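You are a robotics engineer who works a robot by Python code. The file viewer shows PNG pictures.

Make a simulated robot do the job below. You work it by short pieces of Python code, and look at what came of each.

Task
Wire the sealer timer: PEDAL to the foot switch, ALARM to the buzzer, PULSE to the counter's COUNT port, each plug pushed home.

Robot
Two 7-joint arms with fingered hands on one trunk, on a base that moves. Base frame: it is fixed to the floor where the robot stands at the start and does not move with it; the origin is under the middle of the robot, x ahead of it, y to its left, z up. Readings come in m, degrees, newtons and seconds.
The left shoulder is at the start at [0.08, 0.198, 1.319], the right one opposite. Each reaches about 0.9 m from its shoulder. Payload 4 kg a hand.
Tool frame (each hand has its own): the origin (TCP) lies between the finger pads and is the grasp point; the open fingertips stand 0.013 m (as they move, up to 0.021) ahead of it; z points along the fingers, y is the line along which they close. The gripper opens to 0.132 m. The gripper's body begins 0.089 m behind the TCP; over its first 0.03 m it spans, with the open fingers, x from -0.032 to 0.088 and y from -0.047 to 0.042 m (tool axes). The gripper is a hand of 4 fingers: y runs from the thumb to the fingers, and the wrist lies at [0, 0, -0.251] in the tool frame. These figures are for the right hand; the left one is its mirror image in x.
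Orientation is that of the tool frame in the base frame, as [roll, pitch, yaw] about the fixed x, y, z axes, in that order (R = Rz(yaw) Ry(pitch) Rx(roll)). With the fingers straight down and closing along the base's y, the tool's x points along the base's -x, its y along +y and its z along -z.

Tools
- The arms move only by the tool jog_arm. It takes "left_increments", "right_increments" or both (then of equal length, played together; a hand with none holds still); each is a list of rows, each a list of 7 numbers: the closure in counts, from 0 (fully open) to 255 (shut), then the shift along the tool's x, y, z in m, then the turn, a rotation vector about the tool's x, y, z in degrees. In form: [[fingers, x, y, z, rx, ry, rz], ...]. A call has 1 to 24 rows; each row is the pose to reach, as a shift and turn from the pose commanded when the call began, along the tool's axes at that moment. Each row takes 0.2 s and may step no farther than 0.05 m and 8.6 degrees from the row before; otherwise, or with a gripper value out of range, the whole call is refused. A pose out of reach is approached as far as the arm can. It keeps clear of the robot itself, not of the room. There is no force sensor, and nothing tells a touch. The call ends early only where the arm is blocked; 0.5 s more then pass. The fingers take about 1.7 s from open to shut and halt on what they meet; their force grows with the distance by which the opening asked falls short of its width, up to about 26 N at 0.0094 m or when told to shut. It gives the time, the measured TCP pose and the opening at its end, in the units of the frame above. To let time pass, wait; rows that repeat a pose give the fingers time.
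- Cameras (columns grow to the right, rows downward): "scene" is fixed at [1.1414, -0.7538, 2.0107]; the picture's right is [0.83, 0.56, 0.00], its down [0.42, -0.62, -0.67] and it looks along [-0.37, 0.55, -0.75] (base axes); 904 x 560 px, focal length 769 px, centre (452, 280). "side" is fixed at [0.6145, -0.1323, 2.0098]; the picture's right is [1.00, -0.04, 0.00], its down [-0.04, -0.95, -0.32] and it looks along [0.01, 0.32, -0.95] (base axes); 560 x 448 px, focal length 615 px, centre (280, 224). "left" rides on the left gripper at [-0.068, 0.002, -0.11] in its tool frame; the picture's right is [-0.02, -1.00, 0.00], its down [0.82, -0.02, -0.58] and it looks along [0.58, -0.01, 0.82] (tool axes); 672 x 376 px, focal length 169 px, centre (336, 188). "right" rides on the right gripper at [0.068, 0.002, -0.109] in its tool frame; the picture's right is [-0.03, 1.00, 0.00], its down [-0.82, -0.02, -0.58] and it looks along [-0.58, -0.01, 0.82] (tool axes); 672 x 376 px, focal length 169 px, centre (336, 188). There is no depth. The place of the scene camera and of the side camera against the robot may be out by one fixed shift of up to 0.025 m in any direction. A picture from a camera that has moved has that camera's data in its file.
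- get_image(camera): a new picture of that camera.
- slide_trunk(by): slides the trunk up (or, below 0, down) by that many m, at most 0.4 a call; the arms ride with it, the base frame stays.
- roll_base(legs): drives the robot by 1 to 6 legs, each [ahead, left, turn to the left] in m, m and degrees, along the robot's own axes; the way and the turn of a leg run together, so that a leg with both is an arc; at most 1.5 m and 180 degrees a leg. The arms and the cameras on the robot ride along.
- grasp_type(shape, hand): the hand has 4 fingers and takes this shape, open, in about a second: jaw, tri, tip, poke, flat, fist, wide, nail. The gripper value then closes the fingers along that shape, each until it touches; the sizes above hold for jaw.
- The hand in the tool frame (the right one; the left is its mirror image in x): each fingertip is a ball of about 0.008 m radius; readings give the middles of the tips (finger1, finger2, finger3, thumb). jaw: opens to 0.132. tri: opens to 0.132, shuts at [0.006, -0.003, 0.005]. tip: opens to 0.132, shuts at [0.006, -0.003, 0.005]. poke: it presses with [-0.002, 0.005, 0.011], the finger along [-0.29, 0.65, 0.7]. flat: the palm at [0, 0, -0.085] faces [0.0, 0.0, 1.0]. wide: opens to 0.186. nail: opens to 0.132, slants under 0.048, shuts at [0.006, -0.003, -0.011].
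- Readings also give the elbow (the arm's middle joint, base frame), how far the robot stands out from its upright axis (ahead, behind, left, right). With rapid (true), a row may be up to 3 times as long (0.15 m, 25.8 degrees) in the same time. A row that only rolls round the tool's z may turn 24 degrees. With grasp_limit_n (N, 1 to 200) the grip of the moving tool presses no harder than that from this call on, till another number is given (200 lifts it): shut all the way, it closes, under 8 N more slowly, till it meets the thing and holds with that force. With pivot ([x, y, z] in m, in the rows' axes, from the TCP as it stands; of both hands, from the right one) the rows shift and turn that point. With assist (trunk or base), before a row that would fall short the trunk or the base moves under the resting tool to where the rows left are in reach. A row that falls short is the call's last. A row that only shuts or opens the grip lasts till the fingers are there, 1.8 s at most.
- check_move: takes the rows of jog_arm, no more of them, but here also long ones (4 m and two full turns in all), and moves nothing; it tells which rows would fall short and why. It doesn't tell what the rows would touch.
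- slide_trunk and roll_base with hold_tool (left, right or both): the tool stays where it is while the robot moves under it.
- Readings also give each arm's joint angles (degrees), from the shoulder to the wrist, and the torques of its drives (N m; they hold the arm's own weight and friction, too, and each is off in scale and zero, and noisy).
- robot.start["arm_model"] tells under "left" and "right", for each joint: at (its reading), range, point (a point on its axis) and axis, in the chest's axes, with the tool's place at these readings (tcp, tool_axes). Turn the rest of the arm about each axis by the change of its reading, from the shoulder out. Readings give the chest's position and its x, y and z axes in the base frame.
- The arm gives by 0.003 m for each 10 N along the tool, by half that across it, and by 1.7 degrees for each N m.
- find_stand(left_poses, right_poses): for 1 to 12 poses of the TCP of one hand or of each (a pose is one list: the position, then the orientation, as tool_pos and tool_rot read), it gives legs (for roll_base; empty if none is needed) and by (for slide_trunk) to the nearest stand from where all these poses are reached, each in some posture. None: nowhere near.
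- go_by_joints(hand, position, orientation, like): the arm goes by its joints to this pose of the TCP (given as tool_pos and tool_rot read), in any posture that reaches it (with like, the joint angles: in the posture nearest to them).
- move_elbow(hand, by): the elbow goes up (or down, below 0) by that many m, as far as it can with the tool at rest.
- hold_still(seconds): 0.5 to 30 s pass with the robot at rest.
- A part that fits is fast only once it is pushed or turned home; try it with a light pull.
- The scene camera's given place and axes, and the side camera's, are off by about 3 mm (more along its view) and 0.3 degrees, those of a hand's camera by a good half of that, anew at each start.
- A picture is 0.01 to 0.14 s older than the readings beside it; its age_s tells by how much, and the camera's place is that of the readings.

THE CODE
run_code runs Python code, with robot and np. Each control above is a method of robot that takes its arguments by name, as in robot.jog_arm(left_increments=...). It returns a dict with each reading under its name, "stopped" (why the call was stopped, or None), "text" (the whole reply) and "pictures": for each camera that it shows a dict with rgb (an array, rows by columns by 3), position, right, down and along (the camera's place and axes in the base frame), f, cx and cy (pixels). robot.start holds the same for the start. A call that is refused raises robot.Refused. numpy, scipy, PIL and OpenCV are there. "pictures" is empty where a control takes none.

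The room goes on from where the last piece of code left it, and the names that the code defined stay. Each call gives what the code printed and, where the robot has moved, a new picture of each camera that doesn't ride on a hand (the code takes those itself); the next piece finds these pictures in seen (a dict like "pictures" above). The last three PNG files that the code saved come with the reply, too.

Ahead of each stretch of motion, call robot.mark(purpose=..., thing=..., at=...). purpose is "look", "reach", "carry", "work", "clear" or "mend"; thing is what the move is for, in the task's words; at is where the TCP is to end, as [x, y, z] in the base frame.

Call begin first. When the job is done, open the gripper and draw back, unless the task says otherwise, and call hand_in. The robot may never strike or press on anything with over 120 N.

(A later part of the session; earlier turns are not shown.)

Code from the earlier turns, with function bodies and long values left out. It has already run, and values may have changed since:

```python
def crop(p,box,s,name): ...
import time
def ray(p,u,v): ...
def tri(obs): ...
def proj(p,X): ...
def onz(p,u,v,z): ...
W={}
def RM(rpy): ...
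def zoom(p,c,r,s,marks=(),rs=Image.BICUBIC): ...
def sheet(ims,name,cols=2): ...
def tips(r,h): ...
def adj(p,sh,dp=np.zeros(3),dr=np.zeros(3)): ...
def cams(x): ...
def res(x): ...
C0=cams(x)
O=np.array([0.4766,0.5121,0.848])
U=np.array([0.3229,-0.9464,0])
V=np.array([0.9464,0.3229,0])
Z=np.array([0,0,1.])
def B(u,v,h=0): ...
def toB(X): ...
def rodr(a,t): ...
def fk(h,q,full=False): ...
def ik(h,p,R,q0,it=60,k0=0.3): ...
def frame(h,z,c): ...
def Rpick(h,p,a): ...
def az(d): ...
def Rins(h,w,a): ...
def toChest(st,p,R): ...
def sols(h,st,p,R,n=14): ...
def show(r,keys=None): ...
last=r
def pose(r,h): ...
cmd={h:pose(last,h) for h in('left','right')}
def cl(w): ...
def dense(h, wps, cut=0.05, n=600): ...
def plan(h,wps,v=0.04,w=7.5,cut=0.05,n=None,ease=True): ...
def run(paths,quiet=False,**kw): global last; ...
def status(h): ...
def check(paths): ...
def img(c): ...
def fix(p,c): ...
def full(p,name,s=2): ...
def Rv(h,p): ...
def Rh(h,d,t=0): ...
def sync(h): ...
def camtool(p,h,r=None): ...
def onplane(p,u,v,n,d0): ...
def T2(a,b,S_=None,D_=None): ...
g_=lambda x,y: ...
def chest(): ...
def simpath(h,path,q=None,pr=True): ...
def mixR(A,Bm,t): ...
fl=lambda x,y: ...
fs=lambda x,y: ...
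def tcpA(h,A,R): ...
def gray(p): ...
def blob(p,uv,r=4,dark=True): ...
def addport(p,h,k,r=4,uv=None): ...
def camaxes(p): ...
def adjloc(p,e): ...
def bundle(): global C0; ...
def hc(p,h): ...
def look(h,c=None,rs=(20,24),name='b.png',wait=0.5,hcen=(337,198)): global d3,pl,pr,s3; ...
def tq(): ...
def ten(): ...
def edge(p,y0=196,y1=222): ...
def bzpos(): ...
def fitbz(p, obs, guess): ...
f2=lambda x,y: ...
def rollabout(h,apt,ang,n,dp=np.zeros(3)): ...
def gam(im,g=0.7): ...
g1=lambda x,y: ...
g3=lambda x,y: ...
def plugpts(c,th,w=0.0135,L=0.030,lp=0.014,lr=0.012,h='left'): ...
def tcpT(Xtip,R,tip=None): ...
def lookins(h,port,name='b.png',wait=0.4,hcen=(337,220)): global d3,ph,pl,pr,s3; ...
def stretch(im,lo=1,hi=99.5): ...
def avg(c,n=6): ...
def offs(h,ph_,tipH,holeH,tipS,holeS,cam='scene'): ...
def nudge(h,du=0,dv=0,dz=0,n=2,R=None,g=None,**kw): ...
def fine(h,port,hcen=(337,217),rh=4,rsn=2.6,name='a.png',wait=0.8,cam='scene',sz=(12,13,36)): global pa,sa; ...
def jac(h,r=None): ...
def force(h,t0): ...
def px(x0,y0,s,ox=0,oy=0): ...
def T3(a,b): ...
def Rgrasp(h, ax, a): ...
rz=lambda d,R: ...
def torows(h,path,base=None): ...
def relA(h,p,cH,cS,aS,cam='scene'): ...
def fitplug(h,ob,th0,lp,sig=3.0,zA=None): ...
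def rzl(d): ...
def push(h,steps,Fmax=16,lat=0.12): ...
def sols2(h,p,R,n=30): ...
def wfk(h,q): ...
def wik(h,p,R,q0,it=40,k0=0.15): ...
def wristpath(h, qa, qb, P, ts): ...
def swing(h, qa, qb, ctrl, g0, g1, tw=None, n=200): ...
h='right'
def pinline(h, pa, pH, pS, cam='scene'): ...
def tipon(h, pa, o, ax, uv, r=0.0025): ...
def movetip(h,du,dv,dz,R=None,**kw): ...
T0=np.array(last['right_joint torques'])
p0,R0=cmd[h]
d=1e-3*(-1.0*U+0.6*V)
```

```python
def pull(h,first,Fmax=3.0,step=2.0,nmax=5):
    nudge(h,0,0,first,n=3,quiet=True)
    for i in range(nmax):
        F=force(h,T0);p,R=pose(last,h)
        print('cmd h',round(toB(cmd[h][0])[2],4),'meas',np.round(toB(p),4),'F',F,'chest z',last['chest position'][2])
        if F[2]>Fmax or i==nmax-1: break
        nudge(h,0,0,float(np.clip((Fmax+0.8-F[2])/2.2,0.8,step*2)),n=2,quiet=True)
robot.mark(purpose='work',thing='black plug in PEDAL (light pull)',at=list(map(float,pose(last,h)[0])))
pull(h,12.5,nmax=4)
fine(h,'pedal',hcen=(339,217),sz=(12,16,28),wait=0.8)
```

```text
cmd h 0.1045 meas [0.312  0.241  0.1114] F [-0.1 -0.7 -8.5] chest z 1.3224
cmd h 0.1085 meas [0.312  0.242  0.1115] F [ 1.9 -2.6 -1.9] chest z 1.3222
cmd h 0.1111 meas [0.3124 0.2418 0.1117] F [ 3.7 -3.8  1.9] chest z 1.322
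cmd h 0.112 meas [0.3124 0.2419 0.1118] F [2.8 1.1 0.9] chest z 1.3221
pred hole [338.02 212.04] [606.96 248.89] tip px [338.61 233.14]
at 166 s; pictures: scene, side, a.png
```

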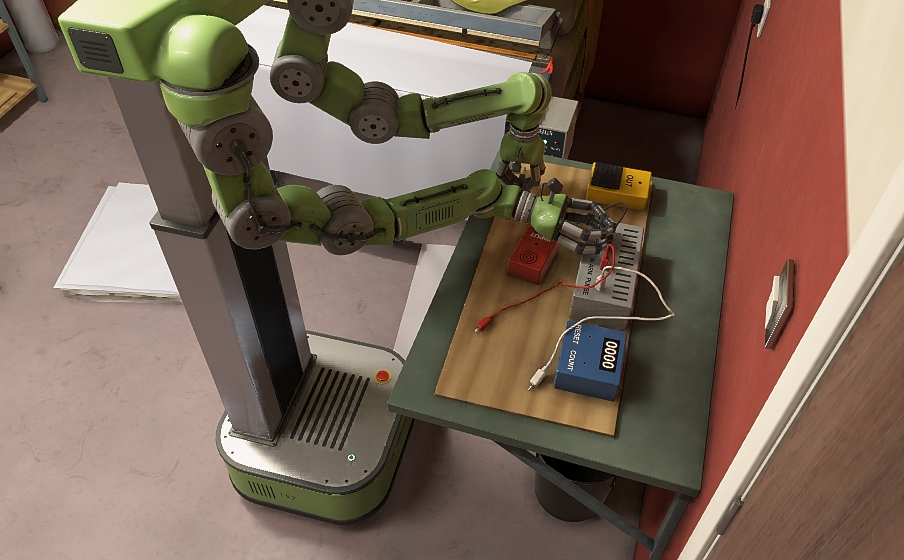

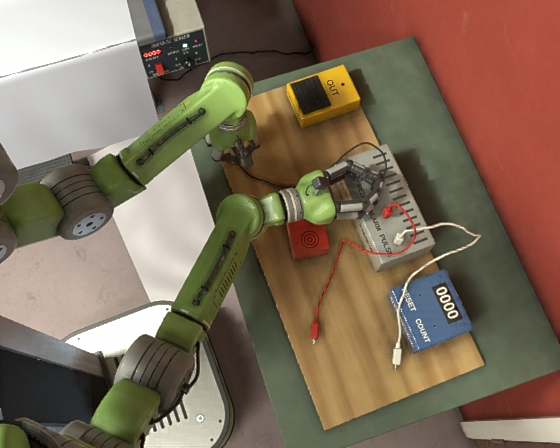

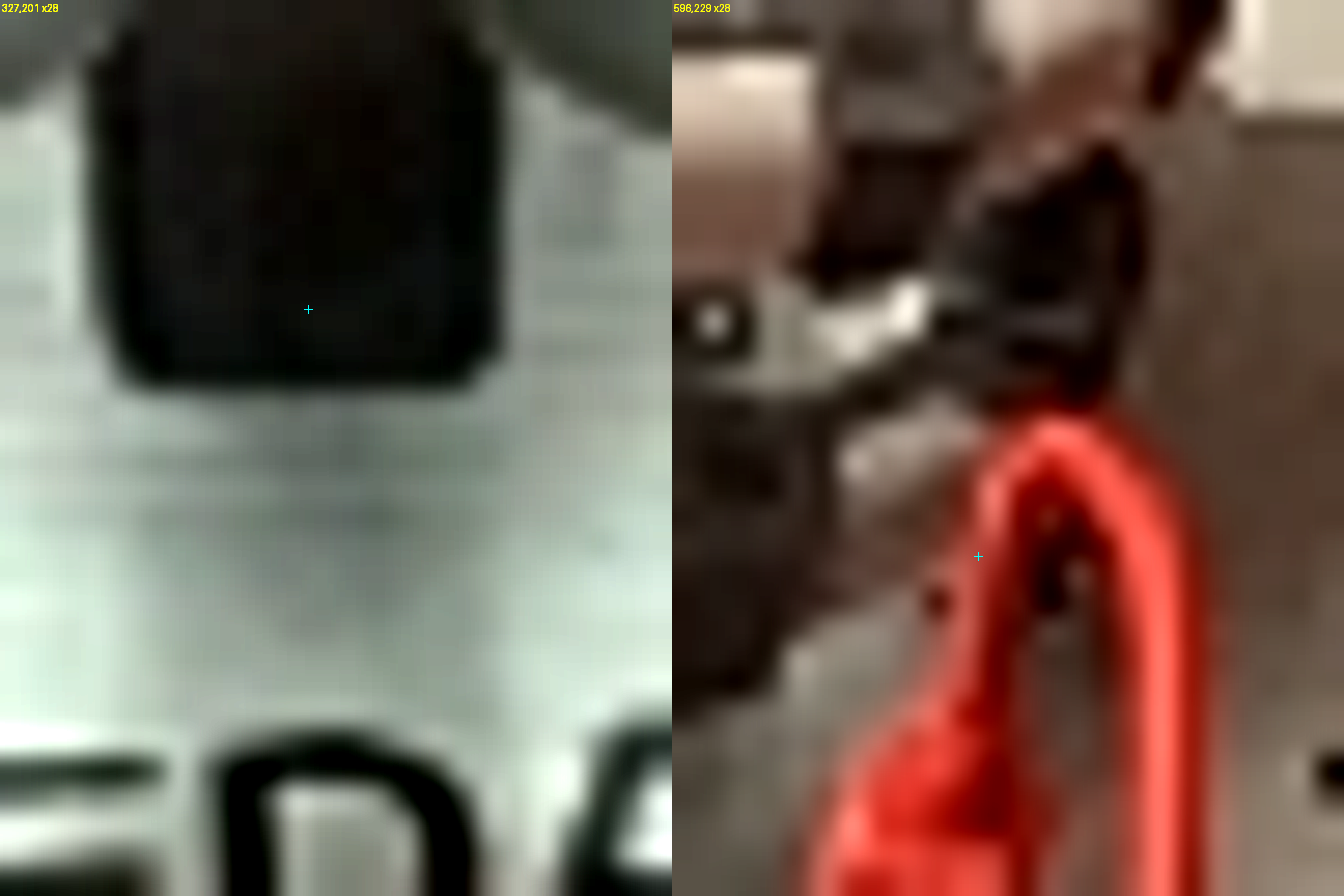

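```python
nudge(h,-0.5,0,2.2,n=2);print(force(h,T0))
fine(h,'pedal',hcen=(339,217),sz=(12,16,28),wait=1.0)
```

```text
right t 166.1 B [0.3124 0.2419 0.112 ] err mm(uvz) [-1.9  0.  -2.2] rot err [0.2 0.2 0.1] w 0.0086 q [-44.2, 2.6, 42.0, 39.2, 78.7, 56.2, -12.6]
[ 2.5 -2.1  5.5]
pred hole [337.87 211.48] [606.96 248.89] tip px [338.61 233.14]
at 166 s; pictures: scene, side, a.png
```

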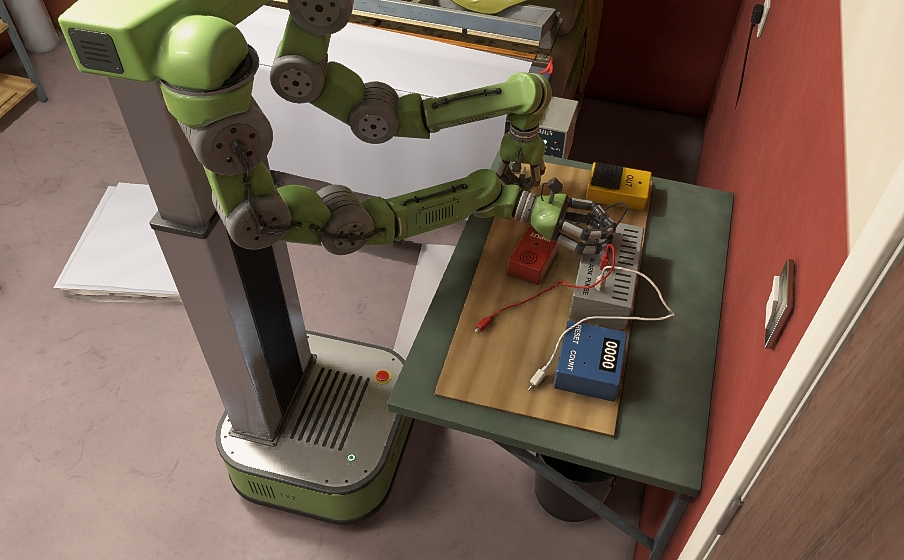

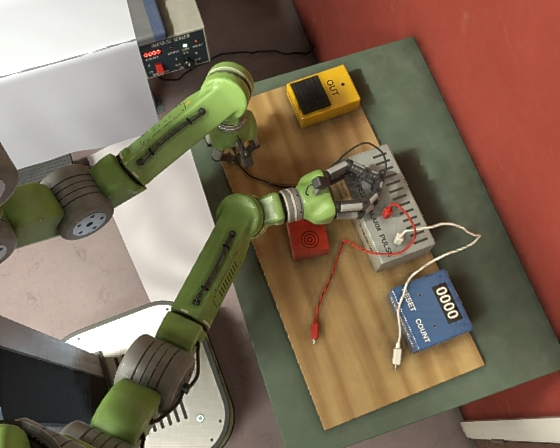

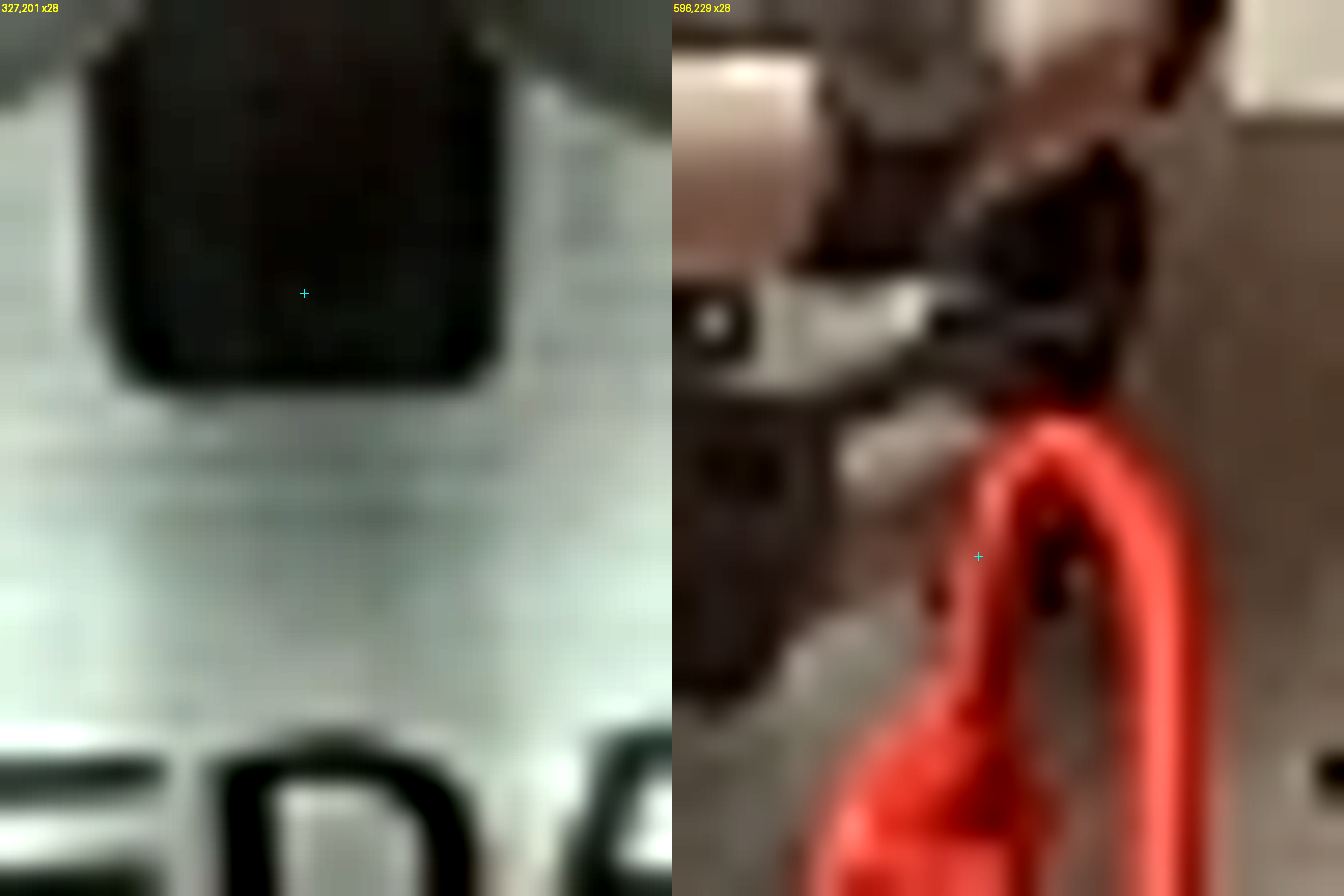

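```python
p0,R0=cmd[h];g=cl(0.026)
pb=p0-0.075*R0[:,2]
robot.mark(purpose='clear',thing='black plug in PEDAL',at=list(map(float,pb)))
p1=p0-0.0035*Z-0.0008*U
run({h:[(p1,R0,255),(p1,R0,g)]},quiet=True)
run({h:plan(h,[(p1-0.02*R0[:,2]+0.002*Z,R0,g),(pb,R0,g)],v=0.025,cut=0.01)})
time.sleep(0.5);pr=img(h);s3=img('scene');d3=img('side')
sheet([zoom(pr,(355,180),(70,55),7),zoom(s3,proj(C0['scene'],W['alarm']+0.015*Z),(35,38),10,[proj(C0['scene'],W[k]) for k in('pedal','alarm','pulse')])],'a.png',2)
```

```text
right t 168.8 B [0.3084 0.1659 0.1256] err mm(uvz) [-0.7 -1.7  2.3] rot err [0.1 0.1 0.1] w 0.0264 q [-52.1, -11.3, 50.8, 48.4, 78.9, 66.0, -20.0]
at 169 s; pictures: scene, side, a.png
```

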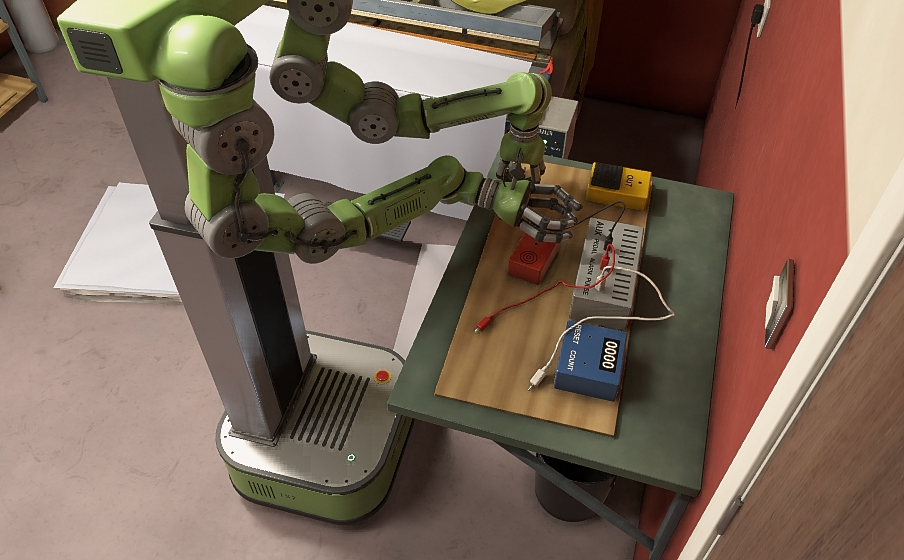

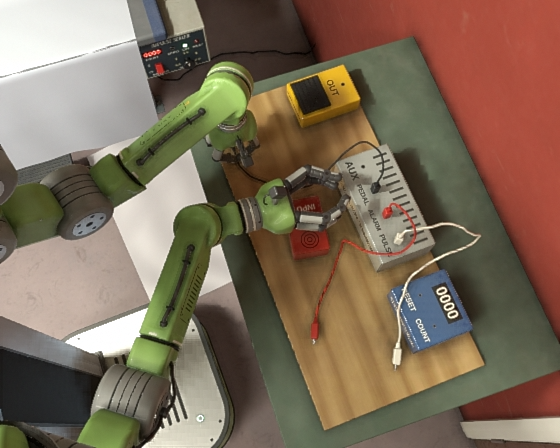

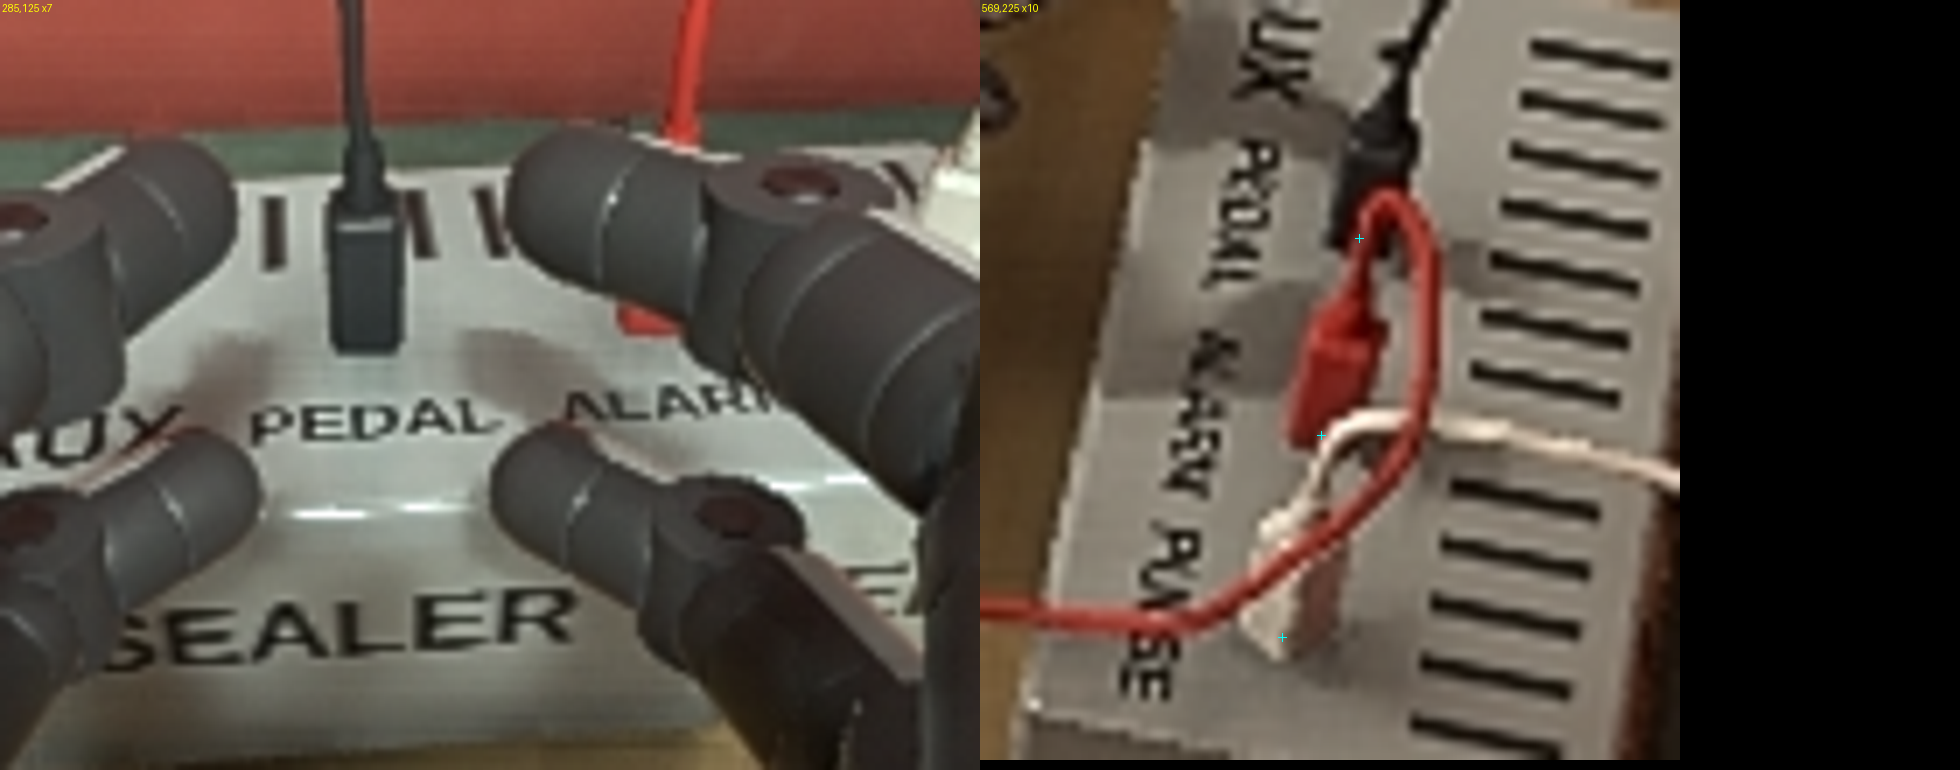

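```python
c=B(0.600,0.175,0.02)
sheet([zoom(s3,proj(C0['scene'],c),(30,30),15,[proj(C0['scene'],B(0.61,0.203,z)) for z in(0,0.057)]),zoom(d3,proj(C0['side'],c),(30,30),15,[proj(C0['side'],B(0.61,0.203,z)) for z in(0,0.057)])],'a.png',2)
t,R=pose(last,h)
sheet([zoom(d3,proj(C0['side'],t-0.04*R[:,2]),(44,36),10,[proj(C0['side'],x) for x in tips(last,h)]),zoom(s3,proj(C0['scene'],t-0.04*R[:,2]),(44,36),10,[proj(C0['scene'],x) for x in tips(last,h)])],'b.png',2)
full(pr,'c.png',2)
```

```text
at 169 s; pictures: a.png, b.png, c.png
```

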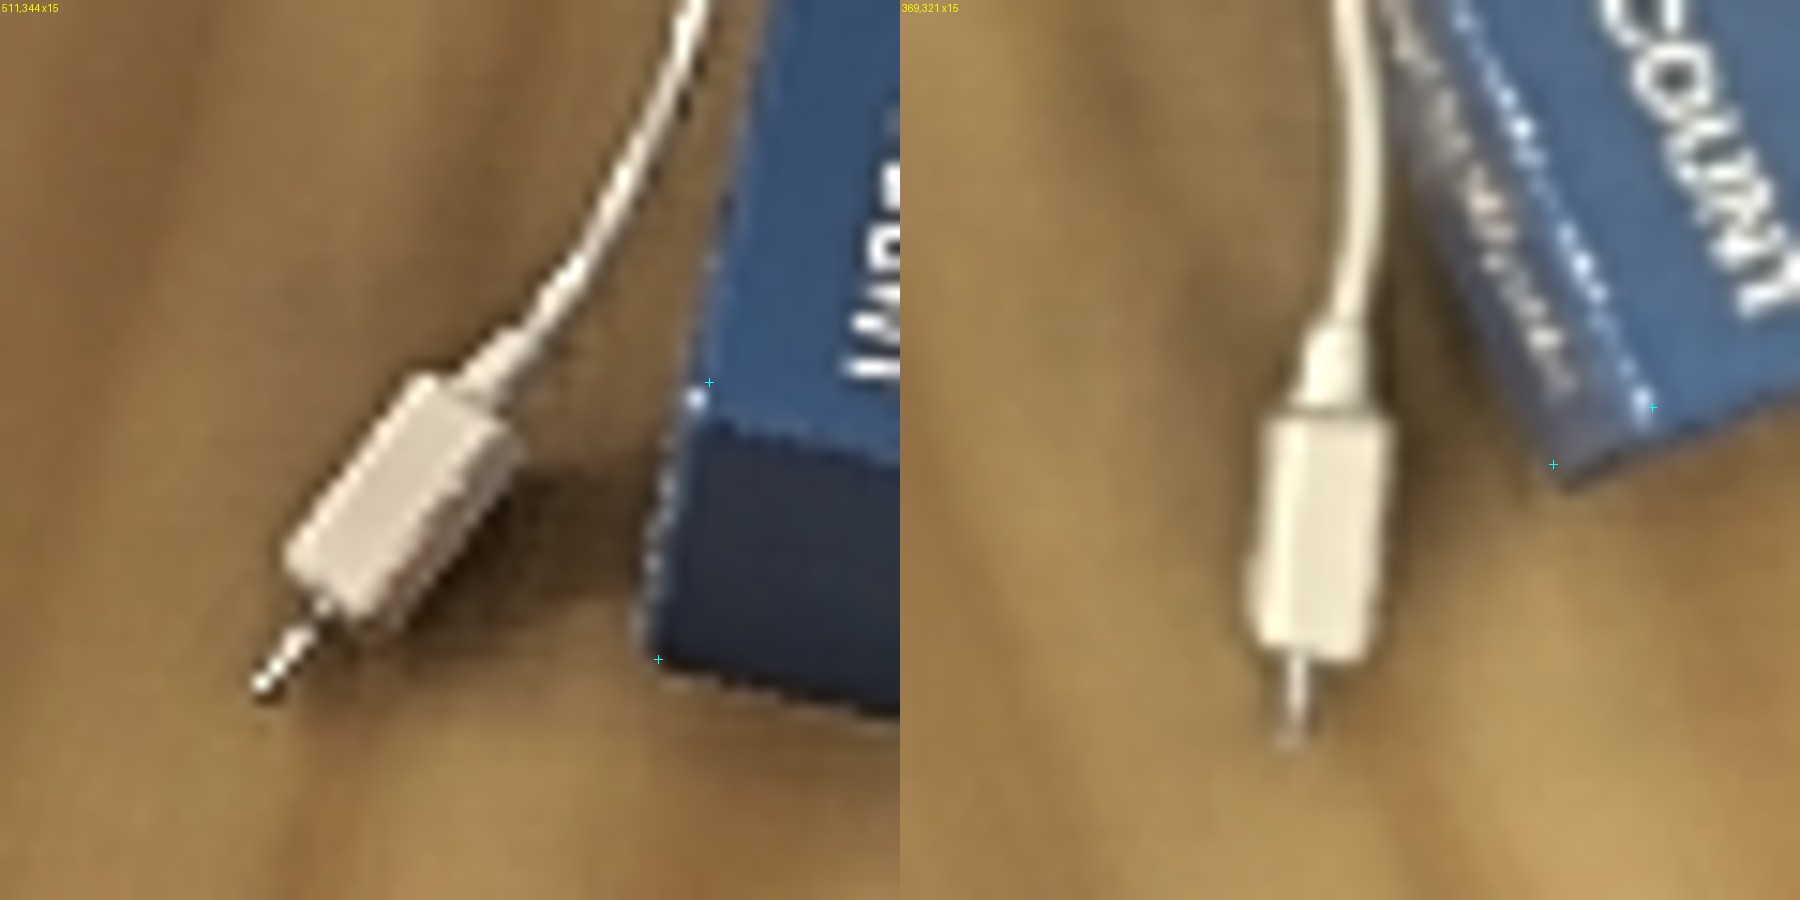

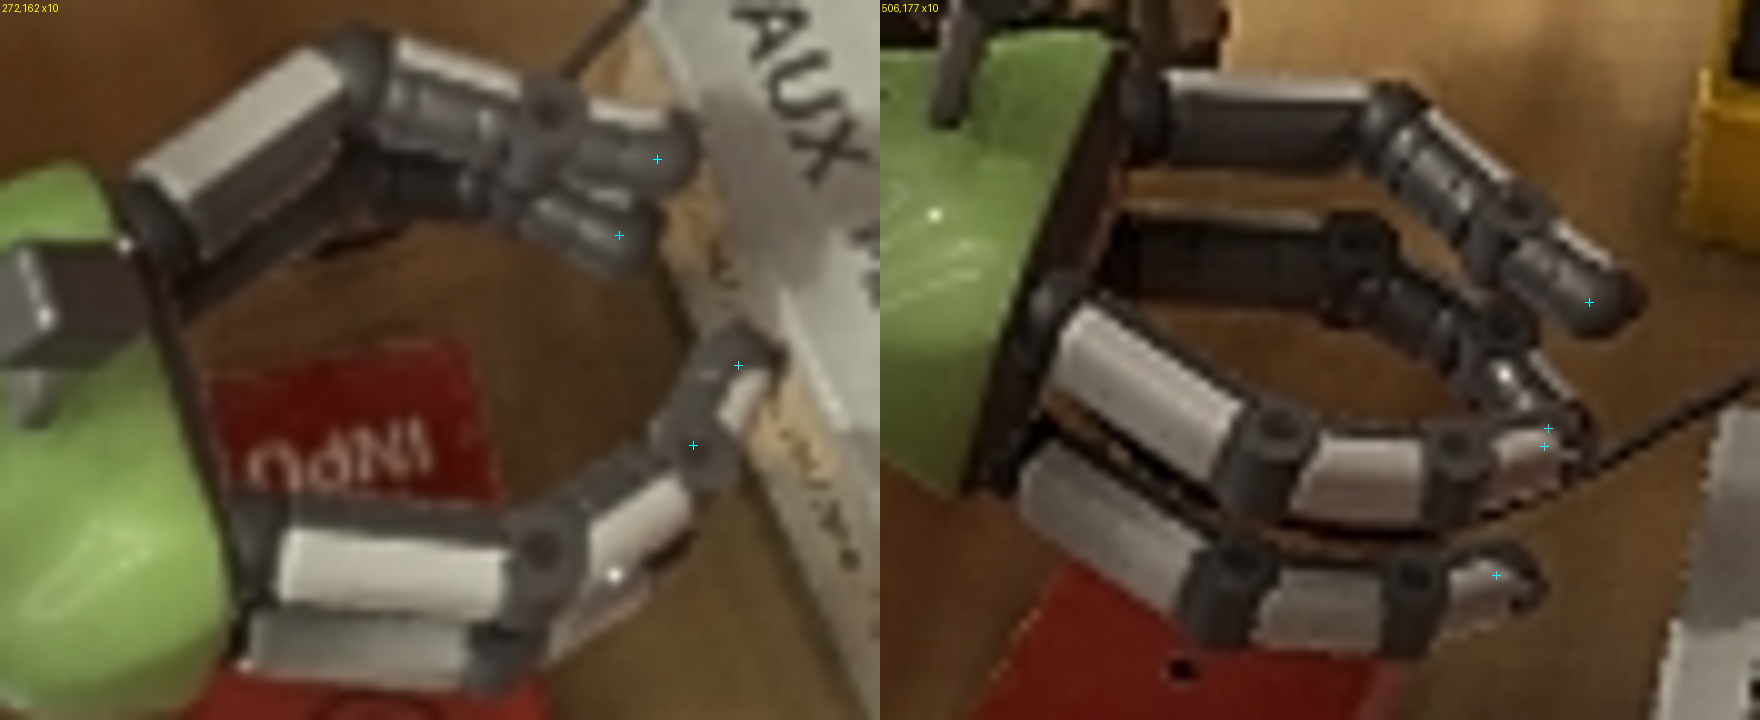

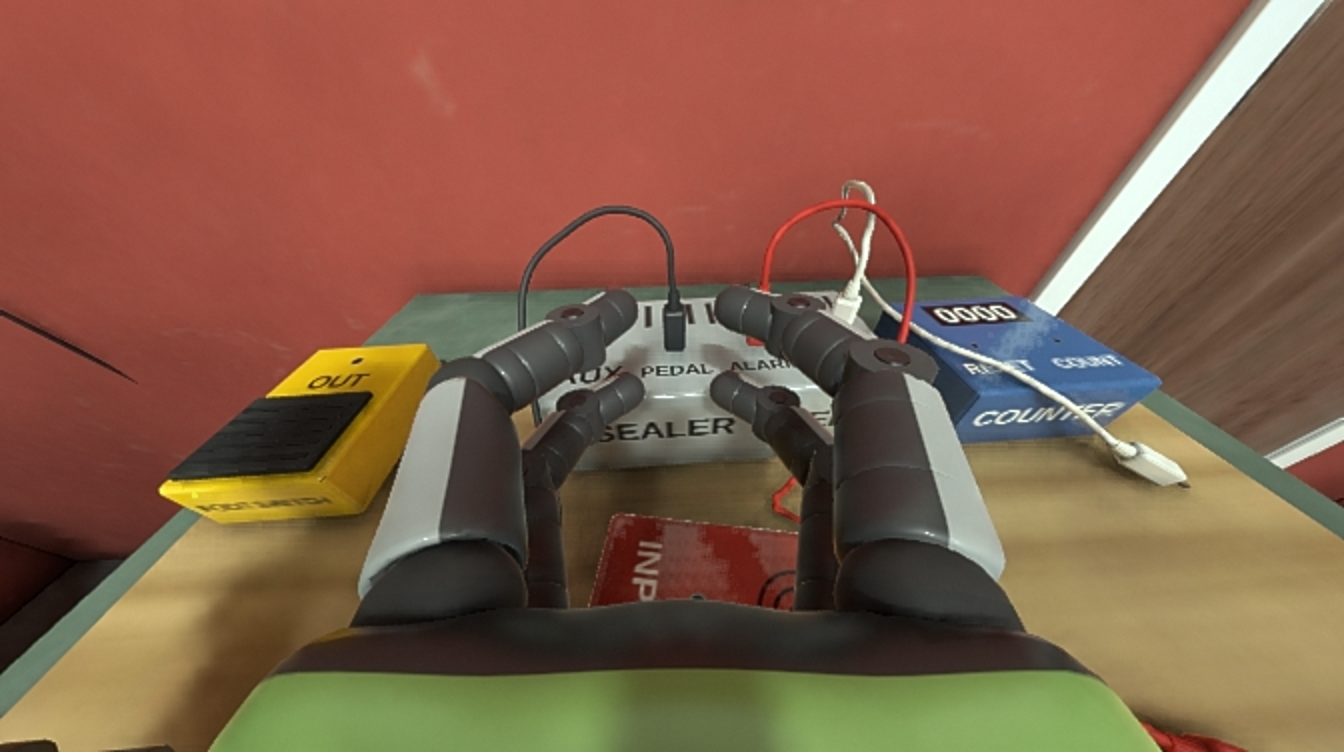

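```python
t,R=pose(last,h);a=px(272,162,10)
def ontool(uv,x):
    o,d=ray(C0['side'],*uv);o=R.T@(o-t);d=R.T@d;return o+d*(x-o[0])/d[0]
for nm,uv,x in(('Lbase',(165,235),.018),('LPIP',(365,75),.02),('LDIP',(550,105),.027),('Ltip',(657,160),.018),('Rbase',(255,548),.018),('RPIP',(545,550),.028),('RDIP',(697,447),.027),('Rtip',(738,365),.018)):
    print(nm,np.round(ontool(a(*uv),x),4))
a=px(511,344,15);b=px(369,321,15,900)
P={}
for nm,s_,d_ in(('tip',(262,688),(1290,740)),('front',(335,590),(1308,648)),('rear',(468,415),(1328,420)),('rel',(522,338),(1343,325)),('cornerTop',(695,415),(1652,435)),('cornerBot',(645,660),(1565,490))):
    X,e=T3(a(*s_),b(*d_));P[nm]=X;print(nm,np.round(toB(X),4),round(e,4))
ax=P['tip']-P['rel'];print(np.linalg.norm(ax));ax/=np.linalg.norm(ax);print(np.round([ax@U,ax@V,ax[2]],3))
# lead: cut of the two views
for d_ in((1358,250),(1366,170),(1358,80),(1348,10)):
    o,d=ray(C0['side'],*b(*d_));best=None
    pts=np.array([a(*p) for p in((522,338),(570,280),(605,220),(640,150),(670,85),(695,10),(715,-70),(730,-150))])
    for s in np.linspace(1.0,1.3,600):
        X=o+s*d;uv=proj(C0['scene'],X);xx=np.interp(-uv[1],-pts[:,1],pts[:,0]);e=abs(xx-uv[0])
        if best is None or e<best[0]: best=(e,X)
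    print('lead',np.round(toB(best[1]),4))
```

```text
Lbase [ 0.018  -0.0284 -0.0858]
LPIP [ 0.02   -0.0483 -0.0421]
LDIP [ 0.027  -0.0318 -0.0139]
Ltip [ 0.018  -0.0203  0.0044]
Rbase [ 0.018   0.0317 -0.0885]
RPIP [ 0.028   0.0481 -0.0424]
RDIP [ 0.027   0.0365 -0.0099]
Rtip [0.018  0.0208 0.0054]
tip [0.6285 0.1584 0.0031] 0.0002
front [0.6192 0.1638 0.0122] 0.001
rear [0.5957 0.1752 0.0201] 0.0004
rel [0.5864 0.18   0.0251] 0.0002
cornerTop [0.6127 0.2023 0.0541] 0.0001
cornerBot [0.6135 0.2018 0.0046] 0.0001
0.05223903082033358
[ 0.806 -0.415 -0.421]
lead [0.579  0.1844 0.0307]
lead [0.5711 0.1877 0.0376]
lead [0.5611 0.1903 0.042 ]
lead [0.5534 0.1916 0.0466]
at 169 s; pictures: none, as the robot has not moved
```

```python
def fingers(p,R,w=0.026):
    # capsule samples (centre, radius, label) of the four fingers at opening w
    k=(w-0.026)/2;out=[]
    J=np.array([[0.021+k,0.005,0.008],[0.035+0.85*k,-0.011,0.0092],[0.048+0.5*k,-0.042,0.0105],[0.030,-0.087,0.012]])
    S=np.vstack([J[i]+(J[i+1]-J[i])*t for i in range(3) for t in np.linspace(0,1,6)])
    for sx in(-1,1):
        for sy in(-1,1):
            out.append(np.c_[(p+np.c_[np.full(len(S),0.018*sx),S[:,0]*sy,S[:,1]]@R.T-O)@np.array([U,V,Z]).T,S[:,2]])
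    return np.vstack(out)
def dbox(F,lo,hi):
    d=np.maximum(np.maximum(np.array(lo)-F[:,:3],F[:,:3]-np.array(hi)),0);ins=np.minimum(np.maximum(np.array(lo)-F[:,:3],F[:,:3]-np.array(hi)).max(1),0)
    return (np.linalg.norm(d,axis=1)+ins-F[:,3]).min()
CNT=((0.496,0.2015,-0.01),(0.6145,0.31,0.057))
Cw=B(0.6072,0.1694,0.0158);axw=ax.copy()
leadw=np.array([[0.5864,0.18,0.0251],[0.579,0.1844,0.0307],[0.5711,0.1877,0.0376],[0.5611,0.1903,0.042],[0.5534,0.1916,0.0466],[0.535,0.196,0.055]])
leadw=np.vstack([leadw[i]+(leadw[i+1]-leadw[i])*t for i in range(5) for t in(0,.33,.66)])
def grasp(s,a_,roll,yaw,off,w):
    R=Rgrasp('right',axw,a_);R=rodr(axw,np.radians(roll))@R;R=R@rodr(np.array([0,0,1.]),np.radians(yaw))
    A=Cw+s*axw-off*R[:,1];return tcpA('right',A,R),R
res=[]
for s in(-0.007,-0.003):
 for a_ in(0,6):
  for roll in(0,10,20,25,30,35,40):
   for yaw in(0,-5,-10,-15,-20):
    for off,w in((0.002,0.024),(0.004,0.028)):
        p,R=grasp(s,a_,roll,yaw,off,w);F=fingers(p,R,w)
        dl=(np.linalg.norm(F[:,None,:3]-leadw[None],axis=2)-F[:,3:4]-0.002).min()
        res.append((s,a_,roll,yaw,off,w,dbox(F,*CNT),(F[:,2]-F[:,3]).min()+0.001,dl))
res=np.array(res);np.set_printoptions(suppress=True,linewidth=150)
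p,R=grasp(-0.007,0,20,-10,0,0.026);print('wrist',np.round(toB(p-0.25*R[:,2]),3),'B',np.round(toB(p+R@np.array([0.018,0,0.005])),3))
for r in res[np.argsort(-res[:,6:].min(1))[:25]]: print(np.round(r,4))
```

```text
wrist [0.635 0.054 0.243] B [0.569 0.182 0.032]
[ -0.007    0.      35.     -10.       0.002    0.024   -0.002   -0.0011   0.0004]
[-0.003   0.     35.     -5.      0.002   0.024  -0.0018 -0.0021  0.0039]
[ -0.007    0.      40.     -10.       0.002    0.024   -0.0012  -0.0025   0.0001]
[ -0.003    0.      30.     -10.       0.002    0.024   -0.0025  -0.0014   0.0007]
[-0.007   0.     40.     -5.      0.002   0.024  -0.0026 -0.0018  0.0035]
[ -0.007    6.      40.     -15.       0.002    0.024   -0.0025  -0.0026  -0.0009]
[ -0.007    0.      30.     -15.       0.004    0.028   -0.0022  -0.0025  -0.0027]
[ -0.007    0.      30.     -15.       0.002    0.024   -0.0023  -0.0003  -0.0027]
[ -0.003    0.      30.     -15.       0.002    0.024   -0.0011  -0.002   -0.0027]
[-0.003   0.     40.      0.      0.002   0.024  -0.0021 -0.0028  0.0072]
[ -0.003    0.      35.     -10.       0.002    0.024   -0.0004  -0.0028   0.0005]
[ -0.007    0.      35.     -15.       0.002    0.024   -0.0005  -0.0017  -0.0029]
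[ -0.003    0.      25.     -15.       0.004    0.028   -0.0029  -0.0024  -0.0025]
[ -0.003    6.      35.     -15.       0.002    0.024   -0.0026  -0.0029  -0.001 ]
[ -0.007    6.      35.     -20.       0.002    0.024   -0.0028  -0.0016  -0.0031]
[ -0.007    0.      40.     -15.       0.002    0.024    0.0003  -0.003   -0.0031]
[ -0.003    6.      30.     -20.       0.002    0.024   -0.0027  -0.0018  -0.0031]
[ -0.003    0.      25.     -15.       0.002    0.024   -0.0032  -0.0005  -0.0025]
[-0.003   0.     35.      0.      0.002   0.024  -0.0032 -0.0014  0.0073]
[ -0.003    6.      35.     -20.       0.002    0.024   -0.0011  -0.0033  -0.0033]
[ -0.007    6.      40.     -20.       0.002    0.024   -0.0011  -0.0029  -0.0033]
[ -0.003    0.      35.     -15.       0.002    0.024    0.0011  -0.0034  -0.0028]
[ -0.003    0.      30.     -10.       0.004    0.028   -0.0024  -0.0035   0.0007]
[-0.003   0.     35.      0.      0.004   0.028  -0.0032 -0.0035  0.0073]
[-0.007   0.     35.     -5.      0.002   0.024  -0.0035 -0.0005  0.0037]
at 169 s; pictures: none, as the robot has not moved
```

```python
def graspB(s,a_,roll,off):
    R=rodr(axw,np.radians(roll))@Rgrasp('right',axw,a_);Bp=Cw+s*axw-off*R[:,1]
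    return Bp-R@np.array([0.018,0,0.005]),R
for s in(-0.004,0,0.004):
  for a_ in(14,20,25):
    for roll in(0,8):
        p,R=graspB(s,a_,roll,0.001);F=fingers(p,R,0.026)
        dsw=min(dbox(fingers(p+z*Z,R,0.026),*CNT) for z in np.linspace(0,0.06,13))
        print(s,a_,roll,'counter',round(dbox(F,*CNT),4),'on the way down',round(dsw,4),'board',round((F[:,2]-F[:,3]).min()+0.001,4))
pl=img('left');sheet([stretch(zoom(pl,(336,203),(20,36),12))],'a.png',1)
```

```text
-0.004 14 0 counter -0.002 on the way down -0.002 board 0.0037
-0.004 14 8 counter 0.0002 on the way down 0.0002 board 0.0008
-0.004 20 0 counter -0.0033 on the way down -0.0033 board 0.0074
-0.004 20 8 counter -0.0014 on the way down -0.0014 board 0.0045
-0.004 25 0 counter -0.0044 on the way down -0.0044 board 0.0105
-0.004 25 8 counter -0.0027 on the way down -0.0027 board 0.0076
0 14 0 counter 0.0017 on the way down 0.0017 board 0.002
0 14 8 counter 0.0037 on the way down 0.0037 board -0.0009
0 20 0 counter 0.0003 on the way down 0.0003 board 0.0057
0 20 8 counter 0.0023 on the way down 0.0023 board 0.0028
0 25 0 counter -0.0008 on the way down -0.0008 board 0.0088
0 25 8 counter 0.0008 on the way down 0.0008 board 0.006
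0.004 14 0 counter 0.0053 on the way down 0.0053 board 0.0003
0.004 14 8 counter 0.0073 on the way down 0.0073 board -0.0025
0.004 20 0 counter 0.004 on the way down 0.004 board 0.004
0.004 20 8 counter 0.0059 on the way down 0.0059 board 0.0012
0.004 25 0 counter 0.0028 on the way down 0.0028 board 0.0071
0.004 25 8 counter 0.0044 on the way down 0.0044 board 0.0043
at 169 s; pictures: a.png
```

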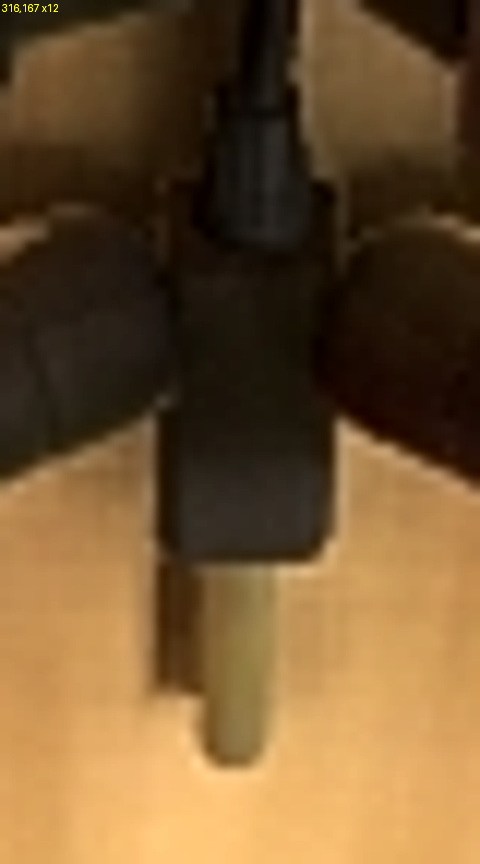

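```python
a=px(316,167,12)
TIP,pitch=fitplug('left',dict(rt=np.array(a(256,115)),nb=np.array(a(246,562)),tip=np.array(a(232,762))),3,0.030,zA=0.005);TIPL=TIP.copy()
def report(h,path,tip=None):
    qs=simpath(h,path,pr=False);c_,Rc=chest()
    for (p,R,_),q in zip(path,qs):
        print(np.round(toB(p),3),'' if tip is None else np.round(toB(p+R@tip),3),'wrist',np.round(toB(p-0.251*R[:,2]),2),np.round(q).astype(int),'elb',np.round(toB(c_+Rc@fk(h,q,True)[3][3]),2))
    return qs
h='left';p0,R0=cmd[h];Ro=Rh(h,-8,6);Po=tcpT(W['out']+0.018*Z,Ro)
pa_=p0+0.04*Z
qa,_=wik(h,pa_,R0,last['left_joint angles']);qb,_=wik(h,Po+0.025*Z-0.01*V,Ro,[25,0,35,50,100,-40,5]);print(np.round(qa),np.round(qb))
wp,qq=swing(h,qa,qb,[pa_,B(0.085,0.10,0.12),B(0.07,0.20,0.17),Po+0.025*Z-0.01*V],255,255,tw=[0,0.35,0.7,1])
pathL=plan(h,[(pa_,R0,255)]+wp[1:-1]+[(Po+0.025*Z-0.01*V,Ro,255),(Po,Ro,255)],cut=0.04,w=7,v=0.035)
report(h,pathL,TIPL)
h='right';p0,R0=cmd[h];g=cl(0.026)
Pw,Rw=graspB(0.005,20,4,0.001);Pwh=Pw+0.035*Z
qa=np.array(last['right_joint angles']);qb,e=wik(h,Pwh,Rw,[-6,-10,58,50,50,-120,40]);print(np.round(qb),e)
wp,qq=swing(h,qa,qb,[p0,B(0.375,0.175,0.205),B(0.47,0.185,0.205),B(0.585,0.17,0.125),Pwh],g,g,tw=[0,0.3,0.55,0.84,1])
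pathR=plan(h,wp[1:-1]+[(Pwh,Rw,g)],cut=0.04,w=7.5)
report(h,pathR);
```

```text
centre [ 0.0262 -0.0001  0.0066] pitch 4.9 tip [ 0.071  -0.0001  0.0104] [ 0.3 -1.3 -0.6  2.9  0.3 -1.3  0.6  0.9]
[  14.  -25.   75.   58.   48. -136.   36.] [ 27. -10.  49.  55.  86. -42.  25.]
[0.11  0.035 0.026] [0.039 0.035 0.019] wrist [0.12 0.04 0.28] [  14  -22   66   62   47 -134   35] elb [ 0.2  -0.26  0.22]
[0.108 0.039 0.054] [0.037 0.036 0.045] wrist [0.11 0.03 0.3 ] [  15  -25   72   62   51 -137   38] elb [ 0.2  -0.26  0.24]
[0.105 0.046 0.063] [0.035 0.04  0.05 ] wrist [0.1  0.01 0.31] [  18  -26   73   64   53 -133   37] elb [ 0.19 -0.27  0.24]
[0.101 0.053 0.072] [0.033 0.044 0.055] wrist [0.08 0.   0.32] [  21  -28   73   67   54 -129   37] elb [ 0.19 -0.27  0.23]
[0.098 0.061 0.082] [0.031 0.049 0.06 ] wrist [ 0.07 -0.01  0.32] [  24  -29   73   69   56 -125   37] elb [ 0.19 -0.28  0.23]
[0.094 0.07  0.092] [0.029 0.056 0.065] wrist [ 0.06 -0.02  0.32] [  26  -30   72   72   58 -120   37] elb [ 0.19 -0.29  0.23]
[0.091 0.08  0.102] [0.028 0.064 0.07 ] wrist [ 0.05 -0.04  0.32] [  29  -31   71   74   60 -116   36] elb [ 0.19 -0.29  0.23]
[0.087 0.091 0.112] [0.028 0.075 0.076] wrist [ 0.04 -0.04  0.32] [  31  -31   70   76   62 -111   36] elb [ 0.19 -0.29  0.22]
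[0.084 0.105 0.124] [0.028 0.089 0.082] wrist [ 0.03 -0.05  0.31] [  32  -30   68   77   64 -105   35] elb [ 0.19 -0.3   0.22]
[0.081 0.119 0.134] [0.028 0.105 0.088] wrist [ 0.03 -0.05  0.31] [  34  -29   66   78   65 -100   35] elb [ 0.19 -0.3   0.21]
[0.078 0.137 0.145] [0.029 0.123 0.094] wrist [ 0.02 -0.05  0.3 ] [ 34 -27  63  78  67 -94  34] elb [ 0.19 -0.29  0.21]
[0.075 0.155 0.155] [0.031 0.144 0.099] wrist [ 0.02 -0.05  0.29] [ 35 -25  61  77  69 -88  33] elb [ 0.19 -0.29  0.21]
[0.073 0.174 0.163] [0.034 0.165 0.103] wrist [ 0.01 -0.04  0.28] [ 35 -23  58  75  71 -81  32] elb [ 0.18 -0.29  0.2 ]
[0.071 0.193 0.168] [0.038 0.187 0.105] wrist [ 0.01 -0.03  0.26] [ 34 -21  56  73  73 -75  32] elb [ 0.18 -0.28  0.2 ]
[0.069 0.212 0.171] [0.043 0.208 0.104] wrist [ 0.01 -0.02  0.25] [ 33 -18  53  71  75 -68  31] elb [ 0.18 -0.27  0.2 ]
[0.068 0.229 0.17 ] [0.048 0.227 0.101] wrist [ 0.01 -0.01  0.23] [ 32 -15  50  68  78 -62  30] elb [ 0.17 -0.27  0.2 ]
[0.066 0.247 0.167] [0.054 0.247 0.096] wrist [0.02 0.   0.21] [ 30 -13  47  65  80 -55  30] elb [ 0.17 -0.26  0.19]
[0.065 0.263 0.162] [0.06  0.265 0.09 ] wrist [0.02 0.02 0.2 ] [ 28 -10  44  63  82 -48  29] elb [ 0.17 -0.25  0.19]
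[0.064 0.282 0.143] [0.065 0.285 0.072] wrist [0.03 0.03 0.17] [ 26  -5  39  59  86 -42  25] elb [ 0.17 -0.24  0.19]
[0.064 0.287 0.132] [0.065 0.289 0.061] wrist [0.03 0.04 0.16] [ 26  -3  37  58  88 -41  22] elb [ 0.17 -0.23  0.19]
[   4.   -2.   66.   40.   45. -121.   68.] 2.2600686200238523e-16
[0.314 0.168 0.133]  wrist [ 0.31 -0.08  0.15] [-50 -14  51  51  78  61 -18] elb [ 0.54 -0.27  0.2 ]
[0.325 0.169 0.152]  wrist [ 0.34 -0.08  0.15] [-47 -20  52  57  77  50 -14] elb [ 0.57 -0.29  0.19]
[0.338 0.17  0.172]  wrist [ 0.38 -0.08  0.16] [-41 -25  53  63  75  37  -8] elb [ 0.59 -0.3   0.19]
[0.357 0.172 0.192]  wrist [ 0.43 -0.07  0.17] [-35 -30  53  69  75  22  -4] elb [ 0.6  -0.32  0.19]
[0.384 0.176 0.208]  wrist [ 0.48 -0.06  0.18] [-25 -35  57  73  79   4  -3] elb [ 0.61 -0.33  0.19]
[0.418 0.181 0.213]  wrist [ 0.53 -0.04  0.21] [-16 -44  72  66  83 -12  -2] elb [ 0.61 -0.34  0.22]
[0.45  0.184 0.21 ]  wrist [ 0.57 -0.04  0.23] [ -8 -51  84  60  77 -24   6] elb [ 0.61 -0.34  0.25]
[0.479 0.185 0.202]  wrist [ 0.6  -0.03  0.25] [ -2 -53  88  59  68 -35  16] elb [ 0.61 -0.34  0.26]
[0.505 0.183 0.19 ]  wrist [ 0.62 -0.03  0.27] [  2 -52  89  61  62 -46  25] elb [ 0.61 -0.33  0.26]
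[0.527 0.181 0.178]  wrist [ 0.64 -0.02  0.28] [  5 -49  88  63  57 -56  33] elb [ 0.61 -0.32  0.26]
[0.547 0.178 0.163]  wrist [ 0.65 -0.01  0.29] [  7 -45  86  63  54 -67  40] elb [ 0.61 -0.31  0.25]
[0.563 0.175 0.149]  wrist [0.66 0.   0.31] [  8 -41  85  62  52 -76  45] elb [ 0.62 -0.3   0.25]
[0.578 0.172 0.134]  wrist [0.66 0.02 0.31] [  8 -36  84  60  50 -85  50] elb [ 0.62 -0.28  0.25]
[0.589 0.169 0.119]  wrist [0.66 0.04 0.32] [  8 -30  83  56  49 -93  55] elb [ 0.62 -0.26  0.26]
[0.6   0.166 0.103]  wrist [0.66 0.06 0.32] [   8  -25   81   52   48 -101   58] elb [ 0.62 -0.24  0.26]
[0.608 0.163 0.088]  wrist [0.66 0.08 0.32] [   7  -19   79   46   47 -107   61] elb [ 0.62 -0.22  0.26]
[0.617 0.161 0.072]  wrist [0.65 0.1  0.31] [   5  -12   77   41   45 -112   63] elb [ 0.62 -0.2   0.27]
[0.624 0.158 0.057]  wrist [0.64 0.12 0.31] [   4   -6   73   35   43 -116   65] elb [ 0.62 -0.18  0.28]
[0.627 0.157 0.052]  wrist [0.64 0.13 0.3 ] [   4   -4   72   33   43 -118   66] elb [ 0.62 -0.17  0.28]
at 169 s; pictures: none, as the robot has not moved
```

```python
sheet([zoom(s3,(555,125),(45,45),9),zoom(d3,(175,55),(45,45),9)],'a.png',2)
c=robot.check_move(left_increments=torows('left',pathL),right_increments=torows('right',pathR+[pathR[-1]]*(len(pathL)-len(pathR))));print(c['text'][:200])
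```

```text
every row is in reach
left fingertips at the last pose, as now bent (base frame): [[0.769, 0.55, 1.0], [0.767, 0.557, 0.964], [0.77, 0.535, 0.964], [0.772, 0.541, 1.001]]
right fingertips at the last
at 169 s; pictures: scene, side, a.png
```

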